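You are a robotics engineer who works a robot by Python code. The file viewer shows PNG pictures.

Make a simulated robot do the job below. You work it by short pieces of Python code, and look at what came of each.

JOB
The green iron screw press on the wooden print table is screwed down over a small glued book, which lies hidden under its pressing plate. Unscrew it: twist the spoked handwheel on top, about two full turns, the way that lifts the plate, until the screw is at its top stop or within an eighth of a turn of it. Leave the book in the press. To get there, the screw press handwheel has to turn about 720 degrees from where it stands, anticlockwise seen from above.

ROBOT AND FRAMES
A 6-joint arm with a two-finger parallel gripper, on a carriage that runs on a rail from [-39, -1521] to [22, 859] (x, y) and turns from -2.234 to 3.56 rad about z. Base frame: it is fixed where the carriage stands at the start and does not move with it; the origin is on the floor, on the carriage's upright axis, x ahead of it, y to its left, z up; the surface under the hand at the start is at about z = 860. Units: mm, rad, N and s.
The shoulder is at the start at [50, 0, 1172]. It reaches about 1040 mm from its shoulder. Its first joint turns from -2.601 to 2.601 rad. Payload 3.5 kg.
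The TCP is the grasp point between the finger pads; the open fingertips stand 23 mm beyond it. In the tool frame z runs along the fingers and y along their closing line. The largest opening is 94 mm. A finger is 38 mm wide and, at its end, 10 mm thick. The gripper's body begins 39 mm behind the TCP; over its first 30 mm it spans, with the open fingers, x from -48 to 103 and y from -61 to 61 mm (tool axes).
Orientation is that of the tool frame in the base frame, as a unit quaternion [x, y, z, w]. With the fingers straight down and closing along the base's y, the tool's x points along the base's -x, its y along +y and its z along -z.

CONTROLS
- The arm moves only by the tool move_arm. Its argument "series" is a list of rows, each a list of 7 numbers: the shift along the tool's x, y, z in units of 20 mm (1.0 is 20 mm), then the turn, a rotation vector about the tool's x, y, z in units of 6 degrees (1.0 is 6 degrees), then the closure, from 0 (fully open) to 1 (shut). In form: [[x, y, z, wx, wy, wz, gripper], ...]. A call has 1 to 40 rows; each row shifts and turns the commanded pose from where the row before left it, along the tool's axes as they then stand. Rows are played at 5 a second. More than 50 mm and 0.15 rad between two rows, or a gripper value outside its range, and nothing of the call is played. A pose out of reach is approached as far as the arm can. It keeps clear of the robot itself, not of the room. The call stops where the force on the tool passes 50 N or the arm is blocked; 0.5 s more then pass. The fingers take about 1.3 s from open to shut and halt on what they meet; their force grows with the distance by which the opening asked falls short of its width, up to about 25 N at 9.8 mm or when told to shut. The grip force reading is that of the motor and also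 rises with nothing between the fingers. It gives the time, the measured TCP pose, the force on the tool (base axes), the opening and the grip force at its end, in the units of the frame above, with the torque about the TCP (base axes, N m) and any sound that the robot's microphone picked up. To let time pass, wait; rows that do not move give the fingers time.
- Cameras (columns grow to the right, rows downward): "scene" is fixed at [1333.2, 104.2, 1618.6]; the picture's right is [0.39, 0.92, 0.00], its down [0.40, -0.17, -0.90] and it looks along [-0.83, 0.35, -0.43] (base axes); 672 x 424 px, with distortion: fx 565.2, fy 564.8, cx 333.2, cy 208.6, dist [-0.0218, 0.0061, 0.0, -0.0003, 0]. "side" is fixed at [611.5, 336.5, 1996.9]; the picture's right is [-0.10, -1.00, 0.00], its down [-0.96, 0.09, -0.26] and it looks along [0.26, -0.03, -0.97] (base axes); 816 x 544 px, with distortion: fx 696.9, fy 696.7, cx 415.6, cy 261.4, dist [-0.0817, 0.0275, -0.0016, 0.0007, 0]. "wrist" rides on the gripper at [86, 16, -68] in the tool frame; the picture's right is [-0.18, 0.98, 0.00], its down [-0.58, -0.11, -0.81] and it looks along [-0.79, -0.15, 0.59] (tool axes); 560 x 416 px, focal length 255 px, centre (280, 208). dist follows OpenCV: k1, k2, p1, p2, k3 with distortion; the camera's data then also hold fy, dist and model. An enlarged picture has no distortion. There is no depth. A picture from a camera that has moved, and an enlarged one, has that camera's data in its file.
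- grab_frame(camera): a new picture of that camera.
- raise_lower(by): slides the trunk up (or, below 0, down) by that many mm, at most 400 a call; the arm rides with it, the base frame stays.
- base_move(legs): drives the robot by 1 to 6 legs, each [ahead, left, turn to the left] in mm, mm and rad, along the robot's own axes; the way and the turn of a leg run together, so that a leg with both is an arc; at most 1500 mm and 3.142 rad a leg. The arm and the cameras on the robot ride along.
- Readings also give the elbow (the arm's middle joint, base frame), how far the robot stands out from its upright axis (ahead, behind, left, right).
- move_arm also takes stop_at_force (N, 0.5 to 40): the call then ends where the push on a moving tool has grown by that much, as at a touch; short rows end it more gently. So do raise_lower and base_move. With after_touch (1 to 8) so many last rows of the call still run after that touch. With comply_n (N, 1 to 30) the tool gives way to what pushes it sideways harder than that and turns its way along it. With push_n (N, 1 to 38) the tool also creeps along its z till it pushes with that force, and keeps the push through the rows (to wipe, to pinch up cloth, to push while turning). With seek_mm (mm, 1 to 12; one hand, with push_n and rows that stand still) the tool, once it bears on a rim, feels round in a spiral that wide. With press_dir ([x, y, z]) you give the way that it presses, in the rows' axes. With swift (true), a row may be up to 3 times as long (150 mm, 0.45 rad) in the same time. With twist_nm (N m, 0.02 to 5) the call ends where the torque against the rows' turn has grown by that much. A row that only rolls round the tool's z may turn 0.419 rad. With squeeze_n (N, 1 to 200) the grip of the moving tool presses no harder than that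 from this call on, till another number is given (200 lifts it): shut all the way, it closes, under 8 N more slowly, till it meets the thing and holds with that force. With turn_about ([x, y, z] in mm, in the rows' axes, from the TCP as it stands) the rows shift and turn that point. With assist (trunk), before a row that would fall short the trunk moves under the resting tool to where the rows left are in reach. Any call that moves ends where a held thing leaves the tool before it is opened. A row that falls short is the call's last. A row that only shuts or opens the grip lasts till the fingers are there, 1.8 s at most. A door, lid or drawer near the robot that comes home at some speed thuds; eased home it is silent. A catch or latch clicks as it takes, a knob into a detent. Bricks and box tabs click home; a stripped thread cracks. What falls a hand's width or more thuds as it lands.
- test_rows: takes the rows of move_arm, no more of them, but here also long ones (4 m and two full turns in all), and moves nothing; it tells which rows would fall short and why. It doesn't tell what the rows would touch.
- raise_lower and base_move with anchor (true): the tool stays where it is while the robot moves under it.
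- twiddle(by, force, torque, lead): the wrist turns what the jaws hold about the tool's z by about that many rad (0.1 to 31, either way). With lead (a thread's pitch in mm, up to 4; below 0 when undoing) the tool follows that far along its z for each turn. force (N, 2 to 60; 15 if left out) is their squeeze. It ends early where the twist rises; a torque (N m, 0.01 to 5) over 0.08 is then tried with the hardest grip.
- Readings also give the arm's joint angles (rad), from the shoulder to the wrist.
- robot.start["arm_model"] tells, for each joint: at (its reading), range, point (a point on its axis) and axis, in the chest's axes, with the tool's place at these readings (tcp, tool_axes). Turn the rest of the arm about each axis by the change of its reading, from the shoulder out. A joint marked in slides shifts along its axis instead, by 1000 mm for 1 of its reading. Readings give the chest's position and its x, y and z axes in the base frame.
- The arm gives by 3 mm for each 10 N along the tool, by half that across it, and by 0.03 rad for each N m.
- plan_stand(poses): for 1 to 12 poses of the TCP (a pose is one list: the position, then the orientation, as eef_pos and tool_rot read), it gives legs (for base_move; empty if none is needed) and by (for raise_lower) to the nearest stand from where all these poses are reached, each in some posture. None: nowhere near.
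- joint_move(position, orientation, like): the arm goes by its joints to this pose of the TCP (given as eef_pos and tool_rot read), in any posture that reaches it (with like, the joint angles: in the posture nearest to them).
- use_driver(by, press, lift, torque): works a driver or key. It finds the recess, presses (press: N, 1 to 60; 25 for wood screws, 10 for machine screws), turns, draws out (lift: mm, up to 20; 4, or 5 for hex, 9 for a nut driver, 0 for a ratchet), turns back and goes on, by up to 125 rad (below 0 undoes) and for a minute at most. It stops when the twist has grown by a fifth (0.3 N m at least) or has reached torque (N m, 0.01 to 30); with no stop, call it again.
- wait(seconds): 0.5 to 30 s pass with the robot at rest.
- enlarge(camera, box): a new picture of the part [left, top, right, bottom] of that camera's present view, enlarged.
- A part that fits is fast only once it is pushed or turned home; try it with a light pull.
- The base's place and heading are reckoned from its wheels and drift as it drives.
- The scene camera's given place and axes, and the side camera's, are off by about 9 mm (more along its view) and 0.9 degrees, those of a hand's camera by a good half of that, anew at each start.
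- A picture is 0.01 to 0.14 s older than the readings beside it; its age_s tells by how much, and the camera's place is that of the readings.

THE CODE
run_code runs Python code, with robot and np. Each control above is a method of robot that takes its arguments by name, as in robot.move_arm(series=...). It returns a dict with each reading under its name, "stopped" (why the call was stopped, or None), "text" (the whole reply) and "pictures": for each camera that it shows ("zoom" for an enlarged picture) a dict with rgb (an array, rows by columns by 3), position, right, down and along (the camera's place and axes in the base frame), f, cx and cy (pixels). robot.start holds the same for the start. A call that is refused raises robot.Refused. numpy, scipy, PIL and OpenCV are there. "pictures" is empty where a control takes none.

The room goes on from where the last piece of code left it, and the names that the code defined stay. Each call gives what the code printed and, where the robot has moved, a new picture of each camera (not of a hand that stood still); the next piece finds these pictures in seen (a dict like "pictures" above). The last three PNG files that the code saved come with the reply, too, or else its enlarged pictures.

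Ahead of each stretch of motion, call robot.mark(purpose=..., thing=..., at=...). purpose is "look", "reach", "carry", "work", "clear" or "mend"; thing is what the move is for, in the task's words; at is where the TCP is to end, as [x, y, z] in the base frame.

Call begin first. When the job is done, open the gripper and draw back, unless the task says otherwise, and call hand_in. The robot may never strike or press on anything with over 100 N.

Request:
begin()

```text
The code runs in /workdir/runs/start0.
time: 0.0
eef_pos: [580.6, 226.3, 1000.8]
tool_rot: [0.0, 1.0, 0.001, 0.001]
force: [-0.3, 0.4, 0.4]
ft_torque: [0.05, 0.0, -0.01]
grip_width: 94.0
finger_force: 0.1
joint angles: [-0.403, 0.0, 0.101, 0.075, 0.0, -1.571, 0.401]
elbow: [488.6, 187.7, 1170.8]
trunk travel left (down, up): [-697.0, 273.0]
robot x, y, heading: [-1.1, -1.4, 0.006]
stands out: [629.0, 219.0, 1072.0, 1734.0]
chest position: [-0.6, 0.5, 1171.7]
chest axes: [[1.0, 0.0, 0.0], [0.0, 1.0, 0.0], [0.0, 0.0, 1.0]]
at 0 s; pictures: scene, wrist, side
```

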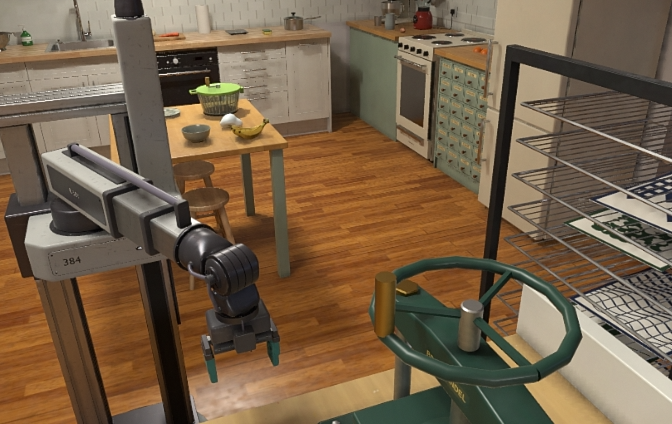

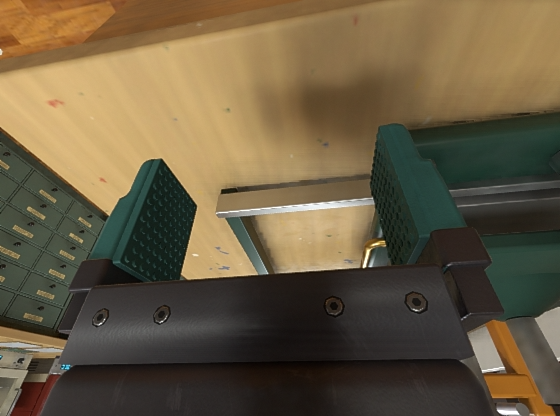

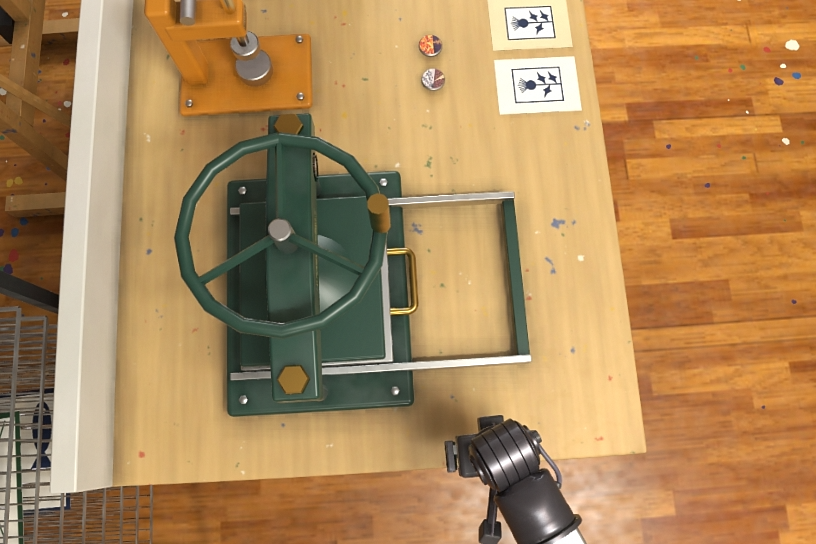

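```python
import json
s=robot.start
for k,v in s.items():
    if k!='pictures': print(k, v)
for k,p in s['pictures'].items():
    print(k,{a:b for a,b in p.items() if a!='rgb'})
z1=robot.enlarge(camera='side',box=[160,110,430,350])
z2=robot.enlarge(camera='scene',box=[350,230,610,424])
for z in (z1,z2):
    print({a:b for a,b in z['pictures']['zoom'].items() if a!='rgb'}, z['pictures']['zoom']['rgb'].shape)
```

```text
stopped None
text time: 0.0
eef_pos: [580.6, 226.3, 1000.8]
tool_rot: [0.0, 1.0, 0.001, 0.001]
force: [-0.3, 0.4, 0.4]
ft_torque: [0.05, 0.0, -0.01]
grip_width: 94.0
finger_force: 0.1
joint angles: [-0.403, 0.0, 0.101, 0.075, 0.0, -1.571, 0.401]
elbow: [488.6, 187.7, 1170.8]
trunk travel left (down, up): [-697.0, 273.0]
robot x, y, heading: [-1.1, -1.4, 0.006]
stands out: [629.0, 219.0, 1072.0, 1734.0]
chest position: [-0.6, 0.5, 1171.7]
chest axes: [[1.0, 0.0, 0.0], [0.0, 1.0, 0.0], [0.0, 0.0, 1.0]]
time 0.0
eef_pos [580.6, 226.3, 1000.8]
tool_rot [0.0, 1.0, 0.001, 0.001]
force [-0.3, 0.4, 0.4]
ft_torque [0.05, 0.0, -0.01]
grip_width 94.0
finger_force 0.1
joint angles [-0.403, 0.0, 0.101, 0.075, 0.0, -1.571, 0.401]
elbow [488.6, 187.7, 1170.8]
trunk travel left (down, up) [-697.0, 273.0]
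robot x, y, heading [-1.1, -1.4, 0.006]
stands out [629.0, 219.0, 1072.0, 1734.0]
chest position [-0.6, 0.5, 1171.7]
chest axes [[1.0, 0.0, 0.0], [0.0, 1.0, 0.0], [0.0, 0.0, 1.0]]
arm_model {'at': [-0.40265, 0.0, 0.10193, 0.0747, 0.00052, -1.57027, 0.4023], 'range': [[-2.56563, 2.56563], [0.0, 0.0], [0.0, 0.24435], [0.0, 0.24435], [-2.86234, 2.86234], [-2.00713, 2.00713], [-3.00197, 3.00197]], 'point': [[50.0, 0.0, -110.0], [50.0, 0.0, 0.0], [401.3, 149.7, 0.0], [488.4, 186.7, 0.0], [488.4, 186.7, 0.0], [580.4, 225.9, 0.0], [580.4, 226.0, -65.0]], 'axis': [[0.0, 0.0, -1.0], [0.0, 0.0, 0.0], [0.92, 0.3919, 0.0], [0.92, 0.3919, 0.0], [0.92, 0.3919, 0.0], [0.3919, -0.92, -0.0004], [0.0002, 0.0006, -1.0]], 'slides': [False, False, True, True, False, False, False], 'tcp': [580.5, 226.0, -172.0], 'tool_axes': [[-1.0, -0.0004, -0.0002], [-0.0004, 1.0, 0.0006], [0.0002, 0.0006, -1.0]]}
scene {'position': array([1333.2,  104.2, 1618.6]), 'right': array([0.3851, 0.9229, 0.    ]), 'down': array([ 0.4012, -0.1674, -0.9006]), 'along': array([-0.8311,  0.3468, -0.4347]), 'f': 565.2, 'cx': 333.2, 'cy': 208.6, 'fy': 564.8, 'dist': array([-0.0218,  0.0061,  0.    , -0.0003,  0.    ]), 'model': 'radial', 'age_s': 0.046}
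wrist {'position': array([ 493.7,  241.5, 1068.1]), 'right': array([1.821e-01, 9.833e-01, 7.000e-04]), 'down': array([ 0.5818, -0.1083,  0.8061]), 'along': array([ 0.7927, -0.1464, -0.5918]), 'f': 255.3, 'cx': 280.0, 'cy': 208.0, 'age_s': 0.035}
side {'position': array([ 611.5,  336.5, 1996.9]), 'right': array([-0.0978, -0.9952,  0.    ]), 'down': array([-0.9614,  0.0945, -0.2583]), 'along': array([ 0.257 , -0.0253, -0.9661]), 'f': 696.9, 'cx': 415.6, 'cy': 261.4, 'fy': 696.7, 'dist': array([-0.0817,  0.0275, -0.0016,  0.0007,  0.    ]), 'model': 'radial', 'age_s': 0.045}
{'position': array([ 611.5,  336.5, 1996.9]), 'right': array([-0.0978, -0.9952,  0.    ]), 'down': array([-0.9614,  0.0945, -0.2583]), 'along': array([ 0.257 , -0.0253, -0.9661]), 'f': 1551.8, 'cx': 680.6, 'cy': 341.4, 'age_s': 0.045} (542, 816, 3)
{'position': array([1333.2,  104.2, 1618.6]), 'right': array([0.3851, 0.9229, 0.    ]), 'down': array([ 0.4012, -0.1674, -0.9006]), 'along': array([-0.8311,  0.3468, -0.4347]), 'f': 1219.0, 'cx': 16.8, 'cy': -46.3, 'age_s': 0.046} (422, 672, 3)
at 0 s; pictures: 002_zoom.png, 003_zoom.png
```

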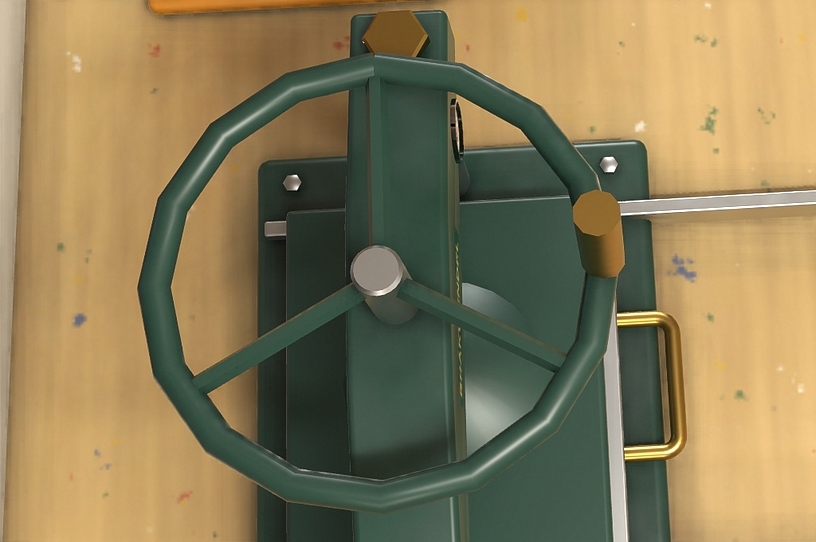

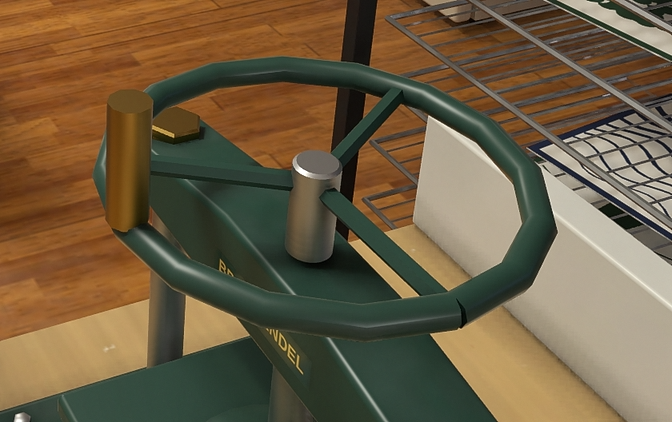

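```python
from PIL import Image
import cv2
def ray(p,u,v):
    if 'dist' in p and p.get('dist') is not None:
        K=np.array([[p['f'],0,p['cx']],[0,p.get('fy',p['f']),p['cy']],[0,0,1]])
        x,y=cv2.undistortPoints(np.array([[[u,v]]],float),K,np.array(p['dist']))[0,0]
    else:
        x=(u-p['cx'])/p['f']; y=(v-p['cy'])/p['f']
    d=np.array(p['right'])*x+np.array(p['down'])*y+np.array(p['along'])
    return np.array(p['position'],float), d/np.linalg.norm(d)
def tri(*rs):
    A=np.zeros((3,3));b=np.zeros(3)
    for o,d in rs:
        M=np.eye(3)-np.outer(d,d);A+=M;b+=M@o
    X=np.linalg.solve(A,b)
    return X,[np.linalg.norm(np.cross(X-o,d)) for o,d in rs]
def proj(p,X):
    d=np.array(X,float)-p['position']
    x=d@p['right']/(d@p['along']); y=d@p['down']/(d@p['along'])
    if 'dist' in p:
        k1,k2,p1,p2,k3=p['dist']; r2=x*x+y*y
        s=1+k1*r2+k2*r2*r2+k3*r2**3
        x,y=x*s+2*p1*x*y+p2*(r2+2*x*x), y*s+p1*(r2+2*y*y)+2*p2*x*y
    return np.array([p['cx']+p['f']*x,p['cy']+p.get('fy',p['f'])*y])
def atz(r,z):
    o,d=r; return o+d*(z-o[2])/d[2]
A=z1['pictures']['zoom'];B=z2['pictures']['zoom']
print('hub top',tri(ray(A,377,270),ray(B,316,163)))
print('handle top',tri(ray(A,597,213),ray(B,130,100)))
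print('nut near', tri(ray(robot.start['pictures']['side'],292,379),ray(B,177,121)))
z3=robot.enlarge(camera='side',box=[340,175,430,255])
z4=robot.enlarge(camera='scene',box=[350,260,450,350])
z5=robot.enlarge(camera='scene',box=[420,280,540,424])
```

```text
hub top (array([ 875.50912169,  474.22277954, 1214.87134397]), [np.float64(2.716880389111833), np.float64(2.7168803891115383)])
handle top (array([ 871.2186565 ,  355.21355501, 1283.42757146]), [np.float64(3.5468434110146556), np.float64(3.5468434110149447)])
nut near (array([ 707.74926365,  483.39393794, 1137.70377959]), [np.float64(4.006743708833024), np.float64(4.006743708833279)])
at 0 s; pictures: 004_zoom.png, 005_zoom.png, 006_zoom.png
```

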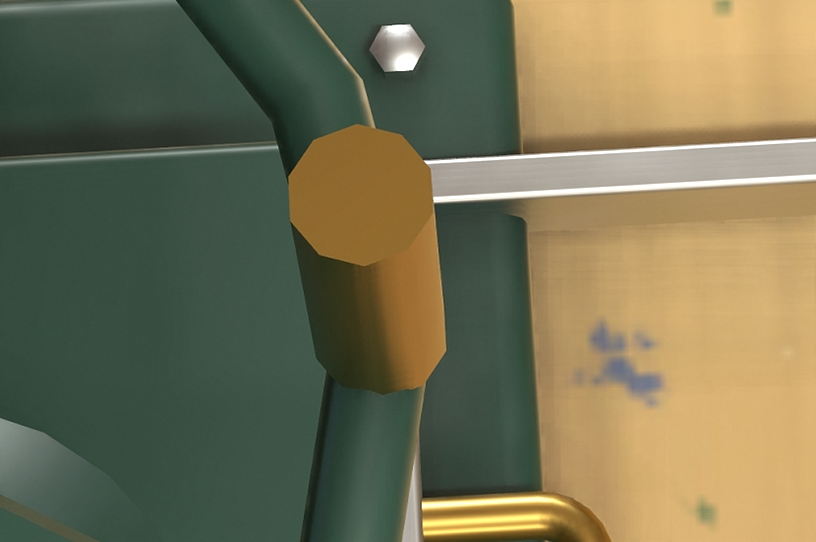

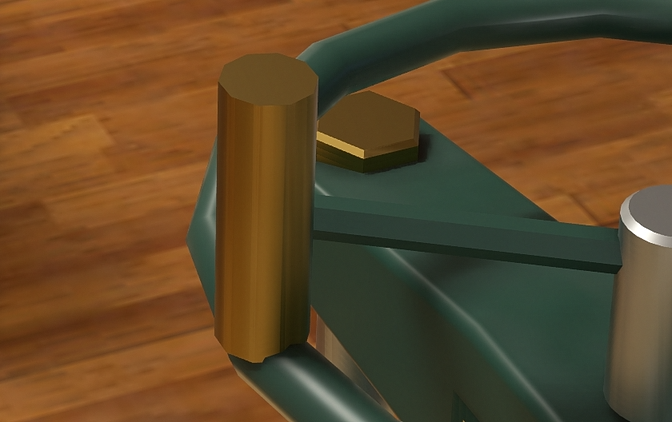

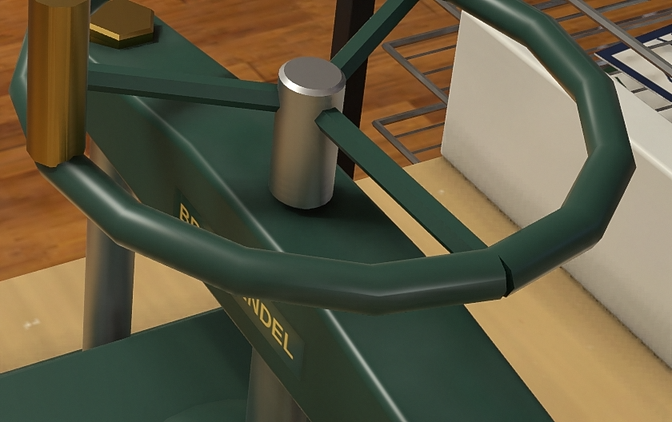

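```python
from scipy.spatial.transform import Rotation as Rot, Slerp
def Rtool(yaw,tilt):
    y,t=np.radians(yaw),np.radians(tilt)
    z=np.array([np.sin(t),0,-np.cos(t)]); yy=np.array([0,1.,0]); x=np.cross(yy,z)
    return Rot.from_euler('z',y)*Rot.from_matrix(np.c_[x,yy,z])
C=np.array([875.5,474.2]);Rw=119.5
for yaw,tilt in [(15,35),(15,40),(0,35),(20,35)]:
    q=Rtool(yaw,tilt).as_quat()
    poses=[[C[0]+Rw*np.cos(a),C[1]+Rw*np.sin(a),1263+(30 if i%2 else 0),*q] for i,a in enumerate(np.radians(np.arange(15,375,30)))]
    r=robot.plan_stand(poses=[list(map(float,p)) for p in poses]); print(yaw,tilt,r['text'])
print(robot.test_rows(series=[[0,0,-13,0,0,0,0]])['text'])
print(robot.test_rows(series=[[0,0,-2,0,0,0,0]]*7)['text'])
g1=robot.enlarge(camera='scene',box=[180,290,310,400])
g2=robot.enlarge(camera='side',box=[420,400,580,544])
g3=robot.enlarge(camera='scene',box=[300,330,560,424])
```

```text
15 35 legs: None
by: None
15 40 legs: None
by: None
0 35 legs: None
by: None
20 35 legs: None
by: None
would fall short: row 1 (row 1: the arm can't take that pose from this posture; short by 261.0 mm and 0.0 rad; no clear posture reaches the last pose from here; with assist the robot looks for a place from which the rows are in reach)
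would fall short: row 1, 2, 3, 4, 5, 6, 7 (row 1: the arm can't take that pose from this posture; short by 41.0 mm and 0.0 rad; no clear posture reaches the last pose from here; with assist the robot looks for a place from which the rows are in reach)
at 0 s; pictures: scene, wrist, side, 013_zoom.png, 014_zoom.png, 015_zoom.png
```

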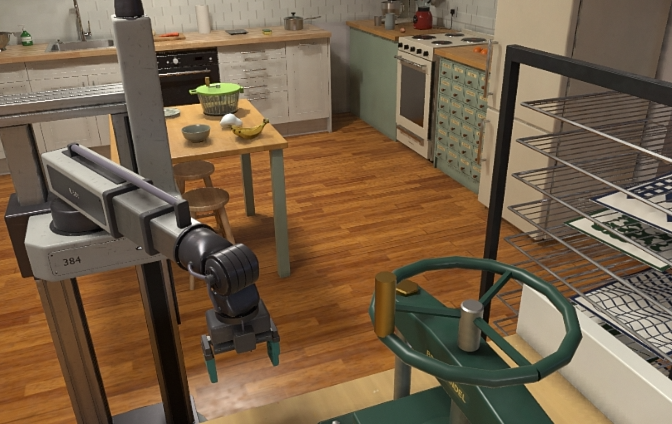

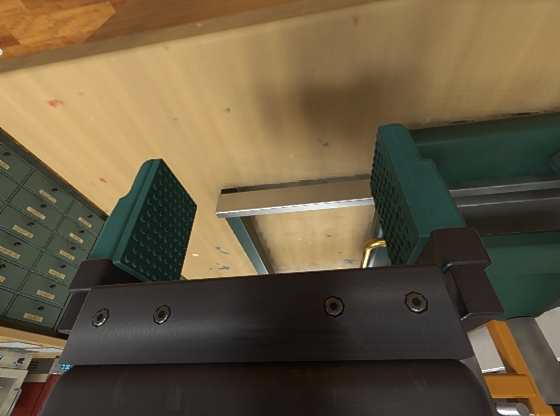

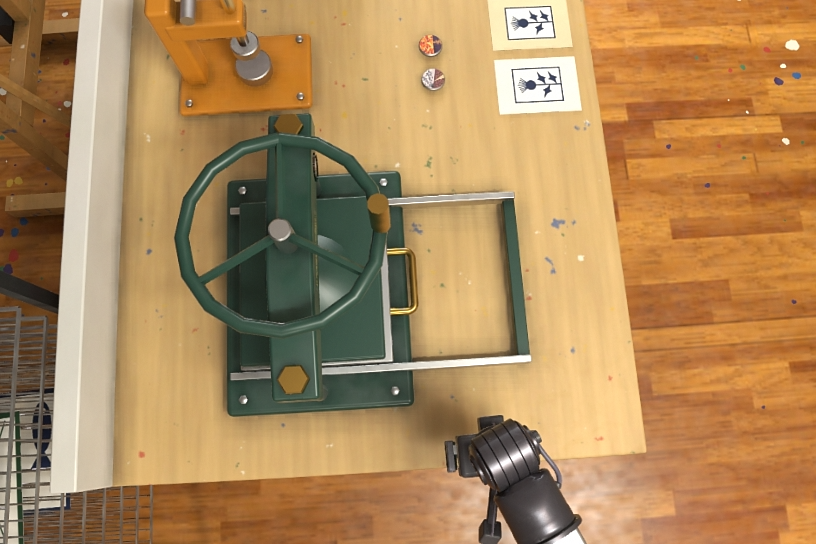

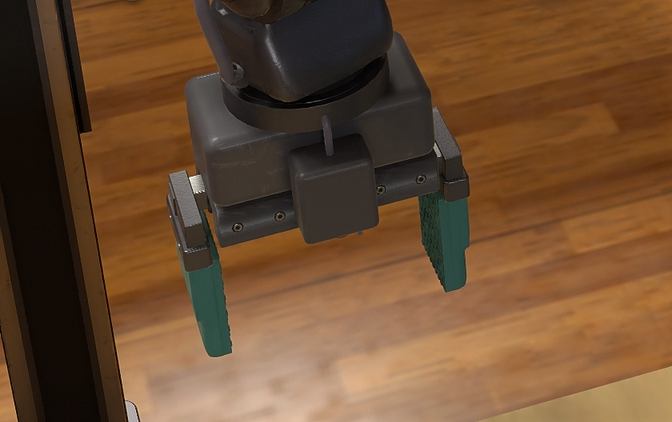

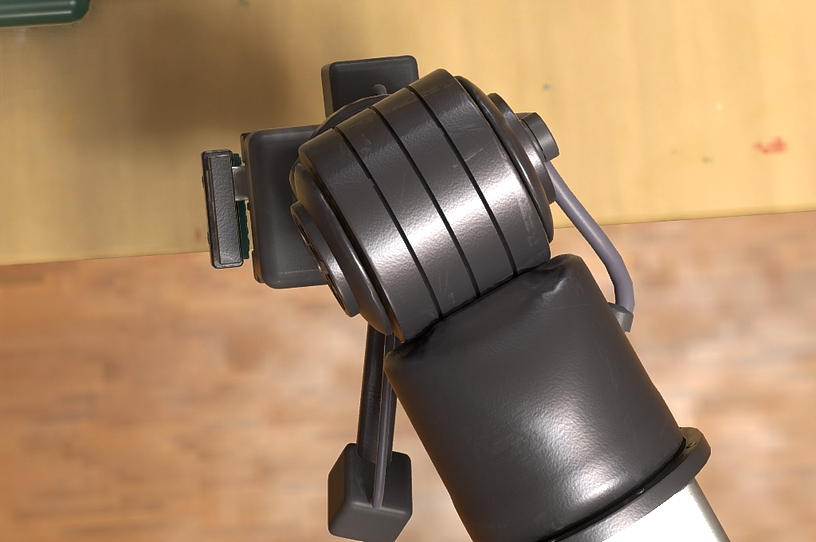

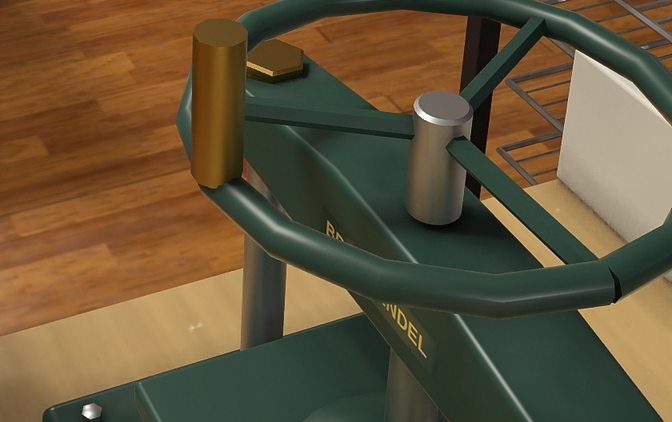

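```python
for yaw,tilt in [(15,35),(15,40),(0,35),(20,30)]:
    q=Rtool(yaw,tilt).as_quat()
    poses=[[C[0]+(Rw+15)*np.cos(a),C[1]+(Rw+15)*np.sin(a),1263,*q] for i,a in enumerate(np.radians(np.arange(15,375,30)))]
    r=robot.plan_stand(poses=[list(map(float,p)) for p in poses]); print(yaw,tilt,r['text'])
G1=g1['pictures']['zoom'];G2=g2['pictures']['zoom']
P0=np.array(robot.start['eef_pos']);R0=Rot.from_quat(robot.start['tool_rot'])
for nm,t in [('tipL',[0,52,23]),('tipR',[0,-52,23]),('tipL front',[-12,52,23]),('tipR front',[-12,-52,23]),('cam',[86,16,-68]),('front',[-48,0,-39]),('front',[-48,0,-69]),('wristc',[0,0,-172])]:
    X=P0+R0.apply(t);print(nm,proj(G1,X).round(),proj(G2,X).round())
Z3=z3['pictures']['zoom'];Z4=z4['pictures']['zoom'];Z5=z5['pictures']['zoom']
print('handle top',tri(ray(Z3,361,195),ray(Z4,268,79)))
print('handle bottom',tri(ray(Z3,380,331),ray(Z4,262,336)))
print('hub',tri(ray(A,377,270),ray(Z5,311,73)))
X,_=tri(ray(Z3,361,195),ray(Z4,268,79))
print('dia',146/Z3['f']*((X-Z3['position'])@Z3['along']))
```

```text
15 35 legs: None
by: None
15 40 legs: None
by: None
0 35 legs: None
by: None
20 30 legs: None
by: None
tipL [385. 239.] [254. 238.]
tipR [151. 301.] [520. 211.]
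tipL front [392. 255.] [250. 206.]
tipR front [156. 319.] [516. 179.]
cam [245. -14.] [403. 495.]
front [284. 223.] [390.  93.]
front [278. 164.] [399.  91.]
wristc [ 229. -113.] [458. 238.]
handle top (array([ 871.41389693,  355.1998721 , 1282.883622  ]), [np.float64(3.420634569703137), np.float64(3.4206345697033735)])
handle bottom (array([ 872.64989278,  355.90383546, 1209.10094565]), [np.float64(3.723868293609888), np.float64(3.7238682936098635)])
hub (array([ 875.45167339,  474.29610096, 1215.31095099]), [np.float64(2.8832504565024983), np.float64(2.883250456502111)])
dia 23.450061426858323
at 0 s; pictures: scene, wrist, side
```

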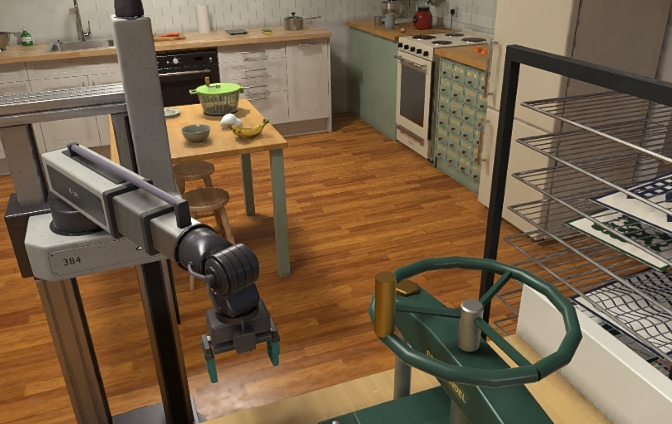

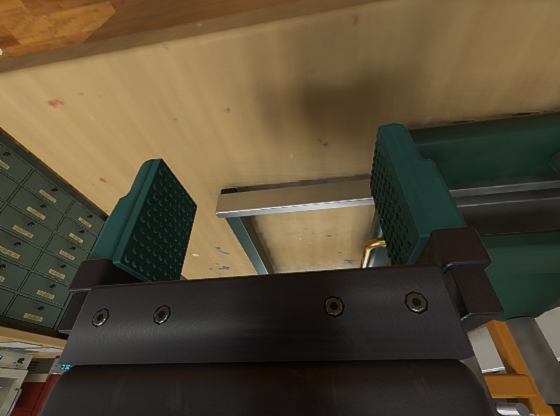

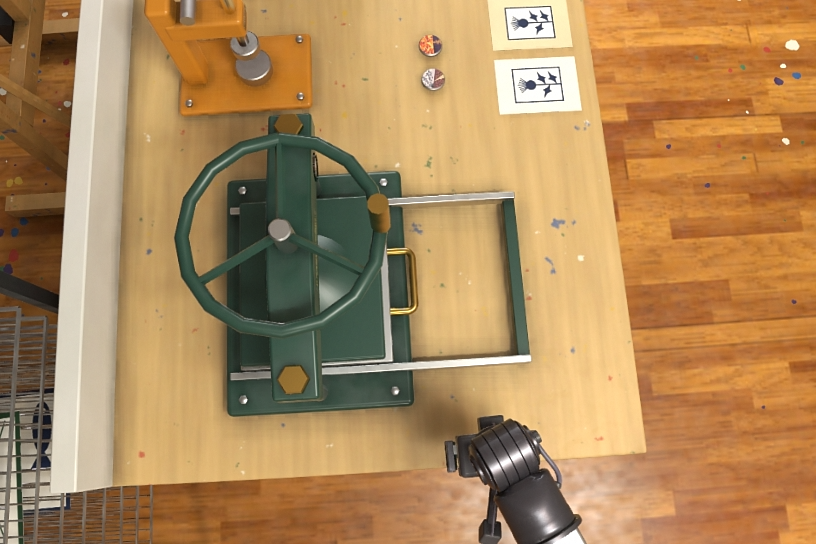

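```python
for yaw,tilt in [(0,35),(0,45),(0,60)]:
    q=Rtool(yaw,tilt).as_quat()
    for p in ([871,355,1263],[940,474,1263],[995,474,1263],[1020,474,1263],[755,474,1263],[875,594,1263]):
        r=robot.plan_stand(poses=[list(map(float,[*p,*q]))]); print(yaw,tilt,p,r['text'].replace('\n',' '))
def rows_from(P,R,poses,g):
    rows=[]
    for i,(p,r) in enumerate(poses):
        d=R.inv().apply(np.array(p)-P)/20; w=np.degrees((R.inv()*r).as_rotvec())/6
        rows.append([*map(float,d),*map(float,w),float(g[i] if hasattr(g,'__len__') else g)])
        P,R=np.array(p,float),r
    return rows
for rr in (900,950,970,985,1000):
    t=35
    print(rr,robot.test_rows(series=rows_from(P0,R0,[([50+rr,0,1172.3-172*np.cos(np.radians(t))],Rtool(0,t))],0))['text'])
```

```text
0 35 [871, 355, 1263] legs: None by: None
0 35 [940, 474, 1263] legs: None by: None
0 35 [995, 474, 1263] legs: None by: None
0 35 [1020, 474, 1263] legs: None by: None
0 35 [755, 474, 1263] legs: None by: None
0 35 [875, 594, 1263] legs: None by: None
0 45 [871, 355, 1263] legs: None by: None
0 45 [940, 474, 1263] legs: None by: None
0 45 [995, 474, 1263] legs: None by: None
0 45 [1020, 474, 1263] legs: None by: None
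0 45 [755, 474, 1263] legs: None by: None
0 45 [875, 594, 1263] legs: None by: None
0 60 [871, 355, 1263] legs: None by: None
0 60 [940, 474, 1263] legs: None by: None
0 60 [995, 474, 1263] legs: None by: None
0 60 [1020, 474, 1263] legs: None by: None
0 60 [755, 474, 1263] legs: None by: None
0 60 [875, 594, 1263] legs: None by: None
900 would fall short: row 1 (row 1: the arm can't take that pose from this posture; short by 410.0 mm and 0.576 rad; another posture of the arm reaches the last pose; with assist the robot looks for a place from which the rows are in reach)
950 would fall short: row 1 (row 1: the arm can't take that pose from this posture; short by 454.0 mm and 0.576 rad; another posture of the arm reaches the last pose; with assist the robot looks for a place from which the rows are in reach)
970 would fall short: row 1 (row 1: the arm can't take that pose from this posture; short by 471.0 mm and 0.576 rad; no clear posture reaches the last pose from here; with assist the robot looks for a place from which the rows are in reach)
985 would fall short: row 1 (row 1: the arm can't take that pose from this posture; short by 486.0 mm and 0.593 rad; no clear posture reaches the last pose from here; with assist the robot looks for a place from which the rows are in reach)
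1000 would fall short: row 1 (row 1: the arm can't take that pose from this posture; short by 499.0 mm and 0.593 rad; no clear posture reaches the last pose from here; with assist the robot looks for a place from which the rows are in reach)
at 0 s; pictures: scene, wrist, side
```

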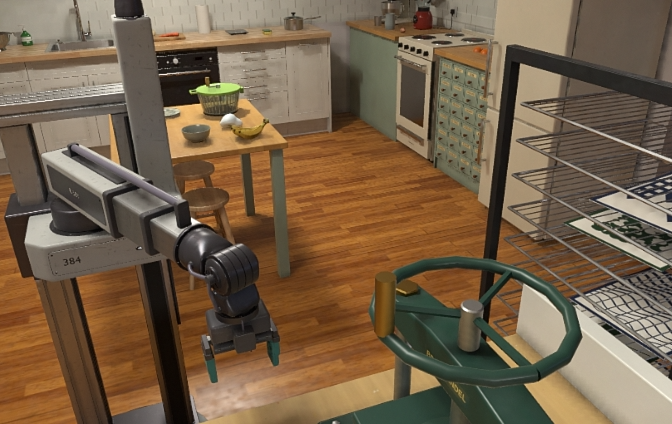

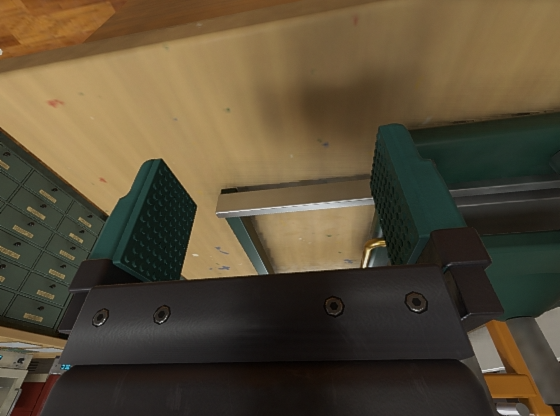

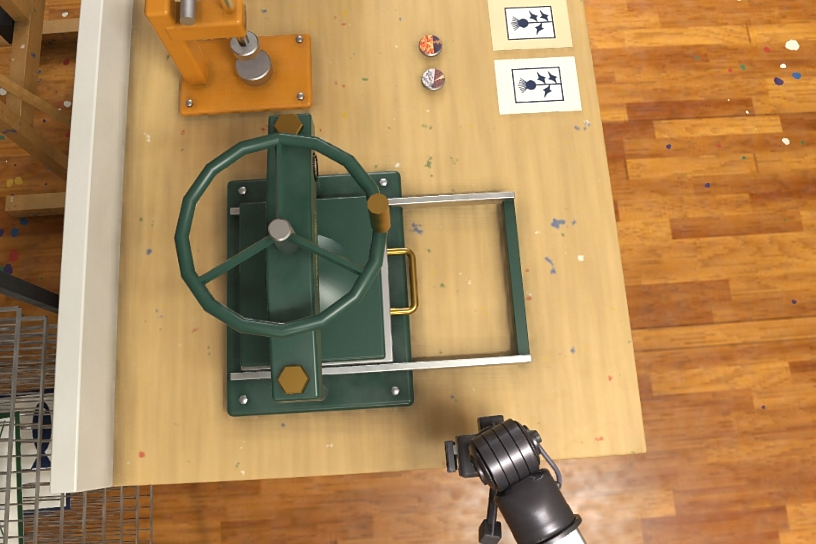

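```python
L=172.0
def wc(P,R): return np.array(P)-R.apply([0,0,L])
def path_to(P,R,Pxy,R1,n,ease=True):
    # TCP goes straight in xy; wrist centre stays at its height
    zc=wc(P,R)[2]; sl=Slerp([0,1],Rot.concatenate([R,R1])); out=[]
    for i in range(1,n+1):
        s=i/n
        if ease: s=s*s*(3-2*s)
        r=sl(s); xy=np.array(P[:2])*(1-s)+np.array(Pxy[:2])*s
        out.append((np.array([*xy,zc+r.apply([0,0,L])[2]]),r))
    return out
for t in (35,45):
  for rr in (940,950,960,970,980,990,1000):
    ps=path_to(P0,R0,[50+rr,0],Rtool(0,t),30)
    print(t,rr,robot.test_rows(series=rows_from(P0,R0,ps,0))['text'][:230])
```

```text
35 940 every row is in reach
35 950 would fall short: row 16, 20 (row 16: the arm can't take that pose from this posture; short by 12.0 mm and 0.017 rad; another posture of the arm reaches the last pose; with assist the robot looks for a place from which the rows ar
35 960 every row is in reach
35 970 would fall short: row 16, 20, 28 (row 16: the arm can't take that pose from this posture; short by 12.0 mm and 0.017 rad; no clear posture reaches the last pose from here; with assist the robot looks for a place from which the row
35 980 would fall short: row 16, 20 (row 16: the arm can't take that pose from this posture; short by 9.0 mm and 0.017 rad; no clear posture reaches the last pose from here; with assist the robot looks for a place from which the rows are
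35 990 would fall short: row 16, 20, 29 (row 16: the arm can't take that pose from this posture; short by 9.0 mm and 0.017 rad; no clear posture reaches the last pose from here; with assist the robot looks for a place from which the rows
35 1000 would fall short: row 16, 20, 27, 28, 29 (row 16: the arm can't take that pose from this posture; short by 9.0 mm and 0.017 rad; no clear posture reaches the last pose from here; with assist the robot looks for a place from which 
45 940 every row is in reach
45 950 would fall short: row 16, 20, 28 (row 16: the arm can't take that pose from this posture; short by 12.0 mm and 0.017 rad; another posture of the arm reaches the last pose; with assist the robot looks for a place from which the row
45 960 every row is in reach
45 970 every row is in reach
45 980 every row is in reach
45 990 would fall short: row 16, 20, 28 (row 16: the arm can't take that pose from this posture; short by 9.0 mm and 0.017 rad; no clear posture reaches the last pose from here; with assist the robot looks for a place from which the rows
45 1000 would fall short: row 16, 20, 28 (row 16: the arm can't take that pose from this posture; short by 9.0 mm and 0.017 rad; no clear posture reaches the last pose from here; with assist the robot looks for a place from which the rows
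at 0 s; pictures: scene, wrist, side
```

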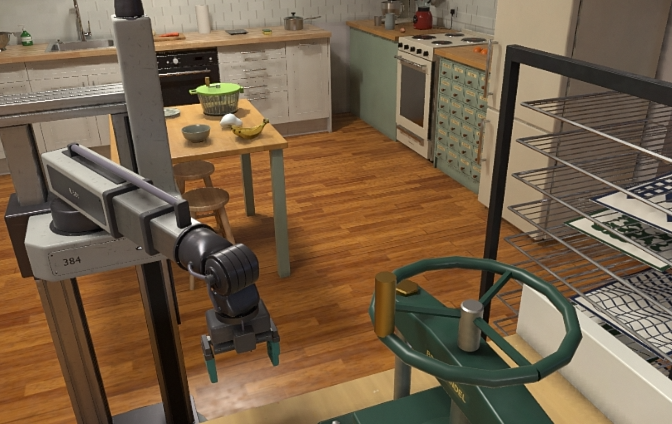

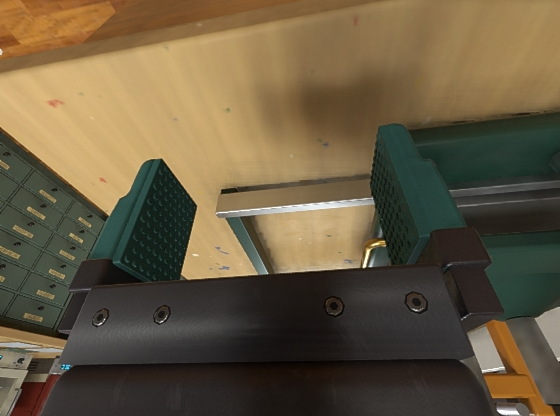

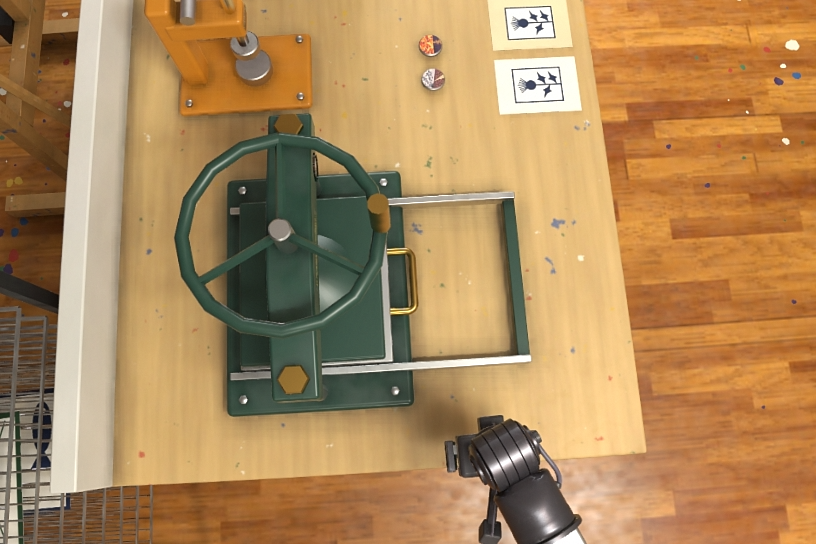

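```python
def corr_rot(p,obs,pred):
    a=ray(p,*obs)[1]; b=ray(p,*pred)[1]
    return Rot.from_rotvec(np.cross(a,b))
cs=corr_rot(G1,(328,305),(268,270)); cd=corr_rot(G2,(370,262),(397,291))
print(np.degrees(cs.magnitude()),np.degrees(cd.magnitude()))
def rc(r,c): return r[0],c.apply(r[1])
print('handle top',tri(rc(ray(Z3,361,195),cd),rc(ray(Z4,268,79),cs)))
print('handle bottom',tri(rc(ray(Z3,380,331),cd),rc(ray(Z4,262,336),cs)))
print('hub',tri(rc(ray(A,377,270),cd),rc(ray(Z5,311,73),cs)))
G3=g3['pictures']['zoom'];S0=robot.start['pictures']['side'];W0=robot.start['pictures']['wrist'];C0=robot.start['pictures']['scene']
print('base bolt',tri(rc(ray(S0,395,391),cd),rc(ray(G3,92,410),cs)),tri(ray(S0,395,391),ray(G3,92,410)))
print('rail corner',tri(rc(ray(S0,530,360),cd),ray(W0,217,212)))
print('red spot',tri(rc(ray(S0,600,437),cd),ray(W0,55,103)))
print('board top',atz(rc(ray(S0,70,490),cd),1000), 'board foot',atz(rc(ray(S0,113,485),cd),860))
print('board top corner',tri(rc(ray(S0,75,492),cd),rc(ray(B,428,117),cs)))
```

```text
1.7548914934455881 0.8146213526866058
handle top (array([ 859.02164435,  346.06505877, 1288.75477647]), [np.float64(0.5526410794061006), np.float64(0.5526410794060974)])
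handle bottom (array([ 859.52219886,  345.81843207, 1215.26556951]), [np.float64(0.522831729943689), np.float64(0.5228317299436676)])
hub (array([ 861.84705775,  462.98601719, 1221.6757234 ]), [np.float64(0.008920490395565781), np.float64(0.008920490395592378)])
base bolt (array([685.51886584, 350.33211945, 906.95744439]), [np.float64(0.1483998489191797), np.float64(0.14839984891915708)]) (array([701.02569887, 366.04490839, 893.90208284]), [np.float64(6.1114825416422764), np.float64(6.1114825416423395)])
rail corner (array([711.89838214, 132.02142131, 901.5084787 ]), [np.float64(2.8531587335726307), np.float64(2.853158733572631)])
red spot (array([580.93329228,  32.03751471, 866.93007588]), [np.float64(2.129439591856254), np.float64(2.129439591856325)])
board top [ 583.36697631  813.28107324 1000.        ] board foot [581.72662819 810.45333052 860.        ]
board top corner (array([ 578.61111894,  802.35298715, 1000.67110664]), [np.float64(3.5162140746715895), np.float64(3.516214074671332)])
at 0 s; pictures: none, as the robot has not moved
```

```python
robot.mark(purpose='reach',thing='screw press handwheel',at=[580.6,226.3,1234])
r=robot.raise_lower(by=233); print(r['text'])
r=robot.base_move(legs=[[7.7,300,0]],anchor=True); print(r['text'])
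st1=r
h1=robot.enlarge(camera='scene',box=[150,150,310,290])
h2=robot.enlarge(camera='side',box=[440,400,620,544])
```

```text
time: 3.1
eef_pos: [580.0, 226.9, 1232.9]
tool_rot: [0.0, 1.0, 0.001, 0.001]
force: [0.1, -0.1, 0.1]
ft_torque: [0.02, 0.01, 0.02]
grip_width: 94.0
finger_force: 0.0
joint angles: [-0.401, 0.0, 0.101, 0.075, 0.0, -1.571, 0.401]
elbow: [485.6, 184.2, 1405.9]
trunk travel left (down, up): [-930.0, 40.0]
robot x, y, heading: [-1.1, -1.4, 0.006]
stands out: [629.0, 219.0, 1072.0, 1734.0]
chest position: [-0.6, -1.0, 1405.1]
chest axes: [[1.0, 0.0, -0.0001], [0.0, 1.0, -0.0001], [0.0001, 0.0001, 1.0]]
time: 9.8
eef_pos: [581.7, 228.5, 1231.7]
tool_rot: [-0.001, 1.0, 0.0, -0.001]
force: [0.6, 0.5, -0.4]
ft_torque: [-0.01, 0.03, -0.01]
grip_width: 94.0
finger_force: 0.1
joint angles: [0.141, 0.0, 0.077, 0.051, 0.0, -1.571, -0.141]
elbow: [484.0, 243.3, 1404.7]
trunk travel left (down, up): [-930.0, 40.0]
robot x, y, heading: [8.8, 299.8, 0.004]
stands out: [621.0, 219.0, 772.0, 2034.0]
chest position: [7.4, 300.4, 1404.8]
chest axes: [[1.0, 0.0037, -0.0001], [-0.0037, 1.0, -0.0002], [0.0001, 0.0002, 1.0]]
at 10 s; pictures: scene, wrist, side, 063_zoom.png, 064_zoom.png
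```

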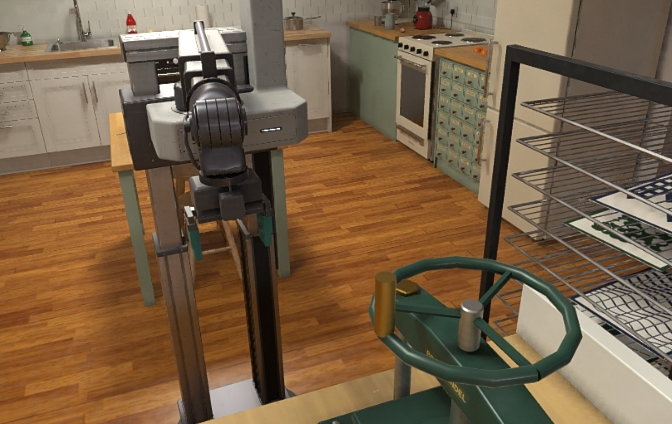

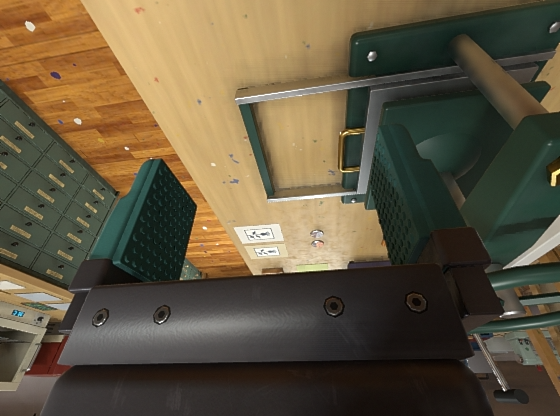

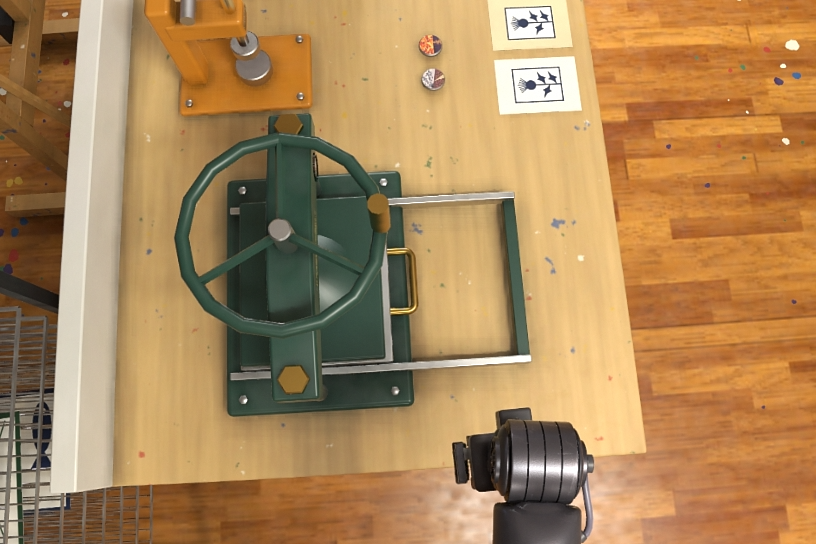

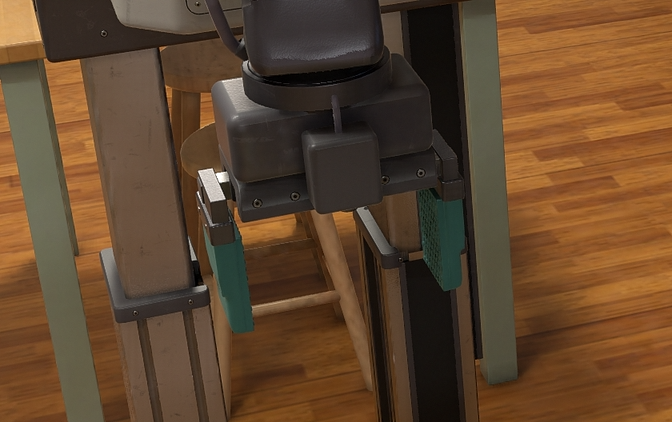

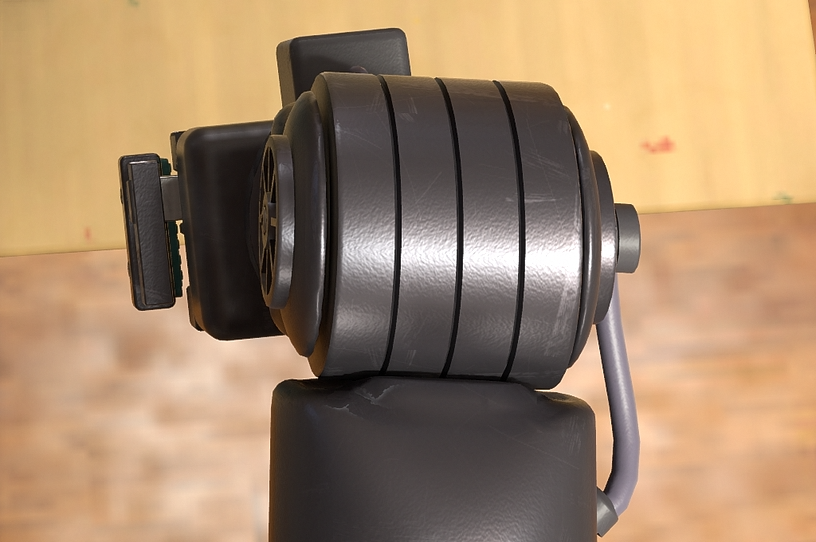

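```python
H1=h1['pictures']['zoom'];H2=h2['pictures']['zoom']
def pose(r): return np.array(r['eef_pos'],float),Rot.from_quat(r['tool_rot'])
P1,R1=pose(st1)
def projc(p,c,X): return proj(p,p['position']+c.inv().apply(np.array(X)-p['position']))
for nm,t in [('tipL',[0,52,23]),('tipR',[0,-52,23]),('tipL front',[-12,52,23]),('tipR front',[-12,-52,23]),('front',[-48,0,-39]),('front',[-48,0,-69]),('wristc',[0,0,-172])]:
    X=P1+R1.apply(t);print(nm,projc(H1,cs,X).round(),projc(H2,cd,X).round(),'| start',projc(G1,cs,P0+R0.apply(t)).round(),projc(G2,cd,P0+R0.apply(t)).round())
W1=seen['wrist']
print('base bolt',tri(rc(ray(S0,395,391),cd),rc(ray(G3,92,410),cs),ray(W1,372,56)))
print('rail corner',tri(ray(W1,235,99),ray(W0,217,212)))
Hd=np.array([859.2,346.0]);C=np.array([861.8,463.0]);YAW=15
u=np.array([np.cos(np.radians(YAW)),np.sin(np.radians(YAW))])
Rg=Rtool(YAW,35)
ps=path_to(P1,R1,Hd-65*u,Rg,14)
zg=ps[-1][0][2]
circ=[(np.array([*(C+122*np.array([np.cos(a),np.sin(a)])),zg]),Rg) for a in np.radians(np.arange(-90,271,15))]
print(zg,robot.test_rows(series=rows_from(P1,R1,ps+circ,0))['text'])
```

```text
tipL [442. 279.] [156. 226.] | start [444. 273.] [227. 210.]
tipR [236. 319.] [498. 190.] | start [212. 336.] [493. 182.]
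tipL front [448. 289.] [151. 185.] | start [452. 290.] [224. 178.]
tipR front [240. 331.] [492. 149.] | start [217. 354.] [489. 151.]
front [351. 227.] [335.  37.] | start [344. 258.] [363.  65.]
front [345. 168.] [351.  32.] | start [337. 199.] [373.  63.]
wristc [300. -80.] [448. 228.] | start [287. -78.] [431. 210.]
base bolt (array([685.1253564 , 349.04161574, 905.4370621 ]), [np.float64(1.5484645149002425), np.float64(1.6386217535886893), np.float64(2.981725986046589)])
rail corner (array([716.56786788, 127.08391645, 897.70039135]), [np.float64(0.5696868928057148), np.float64(0.5696868928057833)])
1262.8055043829813 would fall short: row 15, 16, 17, 18, 20, 24, 25, 26, 39 (row 15: the arm can't take that pose from this posture; short by 11.0 mm and 0.0 rad; another posture of the arm reaches the last pose; with assist the robot looks for a place from which the rows are in reach)
at 10 s; pictures: scene, wrist, side
```

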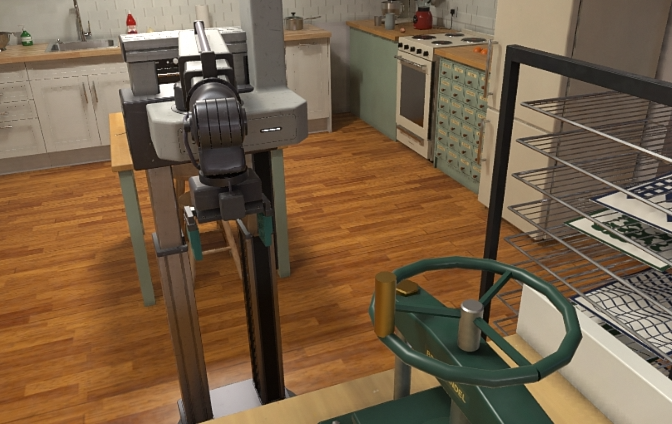

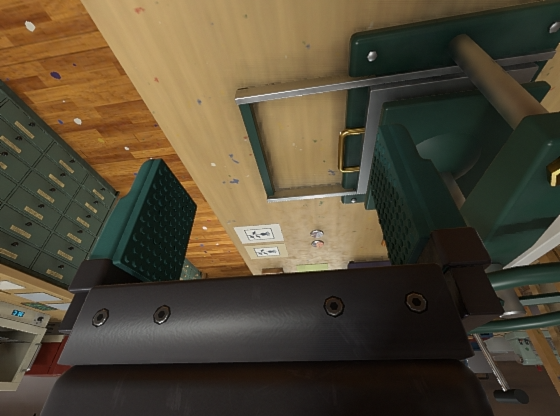

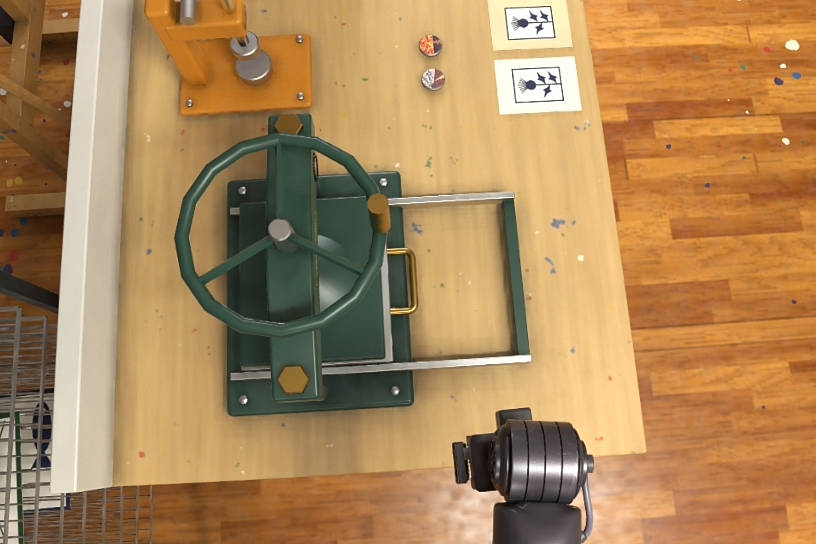

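```python
for step in (12,10,8,6,5):
  for a0 in (-90,90):
    st=C+120*np.array([np.cos(np.radians(a0)),np.sin(np.radians(a0))])
    for n in (14,20):
        ps=path_to(P1,R1,st,Rg,n,ease=False)
        circ=[(np.array([*(C+120*np.array([np.cos(a),np.sin(a)])),zg]),Rg) for a in np.radians(a0+step*np.arange(1,41-n))]
        print(step,a0,n,robot.test_rows(series=rows_from(P1,R1,ps+circ,0))['text'][:200])
for d in (5,10,15,18,20,22,25,28,30,32,35,40,45,50,60,100):
    print(d,robot.test_rows(series=[[-d/20,0,0,0,0,0,0]]*3)['text'][:150])
```

```text
12 -90 14 would fall short: row 16, 33 (row 16: the arm can't take that pose from this posture; short by 9.0 mm and 0.0 rad; another posture of the arm reaches the last pose; with assist the robot looks for a p
12 -90 20 would fall short: row 25 (row 25: the arm can't take that pose from this posture; short by 17.0 mm and 0.0 rad; another posture of the arm reaches the last pose; with assist the robot looks for a plac
12 90 14 would fall short: row 16 (row 16: the arm can't take that pose from this posture; short by 17.0 mm and 0.0 rad; another posture of the arm reaches the last pose; with assist the robot looks for a plac
12 90 20 would fall short: row 16, 37 (row 16: the arm can't take that pose from this posture; short by 12.0 mm and 0.017 rad; another posture of the arm reaches the last pose; with assist the robot looks for 
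10 -90 14 would fall short: row 16 (row 16: the arm can't take that pose from this posture; short by 11.0 mm and 0.0 rad; another posture of the arm reaches the last pose; with assist the robot looks for a plac
10 -90 20 would fall short: row 25 (row 25: the arm can't take that pose from this posture; short by 11.0 mm and 0.0 rad; another posture of the arm reaches the last pose; with assist the robot looks for a plac
10 90 14 would fall short: row 16 (row 16: the arm can't take that pose from this posture; short by 11.0 mm and 0.0 rad; another posture of the arm reaches the last pose; with assist the robot looks for a plac
10 90 20 would fall short: row 16 (row 16: the arm can't take that pose from this posture; short by 12.0 mm and 0.017 rad; another posture of the arm reaches the last pose; with assist the robot looks for a pl
8 -90 14 would fall short: row 16 (row 16: the arm can't take that pose from this posture; short by 9.0 mm and 0.0 rad; another posture of the arm reaches the last pose; with assist the robot looks for a place
8 -90 20 every row is in reach
8 90 14 would fall short: row 16 (row 16: the arm can't take that pose from this posture; short by 9.0 mm and 0.0 rad; another posture of the arm reaches the last pose; with assist the robot looks for a place
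8 90 20 would fall short: row 16 (row 16: the arm can't take that pose from this posture; short by 12.0 mm and 0.017 rad; another posture of the arm reaches the last pose; with assist the robot looks for a pl
6 -90 14 every row is in reach
6 -90 20 every row is in reach
6 90 14 every row is in reach
6 90 20 would fall short: row 16 (row 16: the arm can't take that pose from this posture; short by 12.0 mm and 0.017 rad; another posture of the arm reaches the last pose; with assist the robot looks for a pl
5 -90 14 every row is in reach
5 -90 20 every row is in reach
5 90 14 every row is in reach
5 90 20 would fall short: row 16 (row 16: the arm can't take that pose from this posture; short by 12.0 mm and 0.017 rad; another posture of the arm reaches the last pose; with assist the robot looks for a pl
5 every row is in reach
10 every row is in reach
15 every row is in reach
18 every row is in reach
20 every row is in reach
22 every row is in reach
25 every row is in reach
28 every row is in reach
30 every row is in reach
32 every row is in reach
35 every row is in reach
40 every row is in reach
45 every row is in reach
50 every row is in reach
60 every row is in reach
100 every row is in reach
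at 10 s; pictures: scene, wrist, side
```

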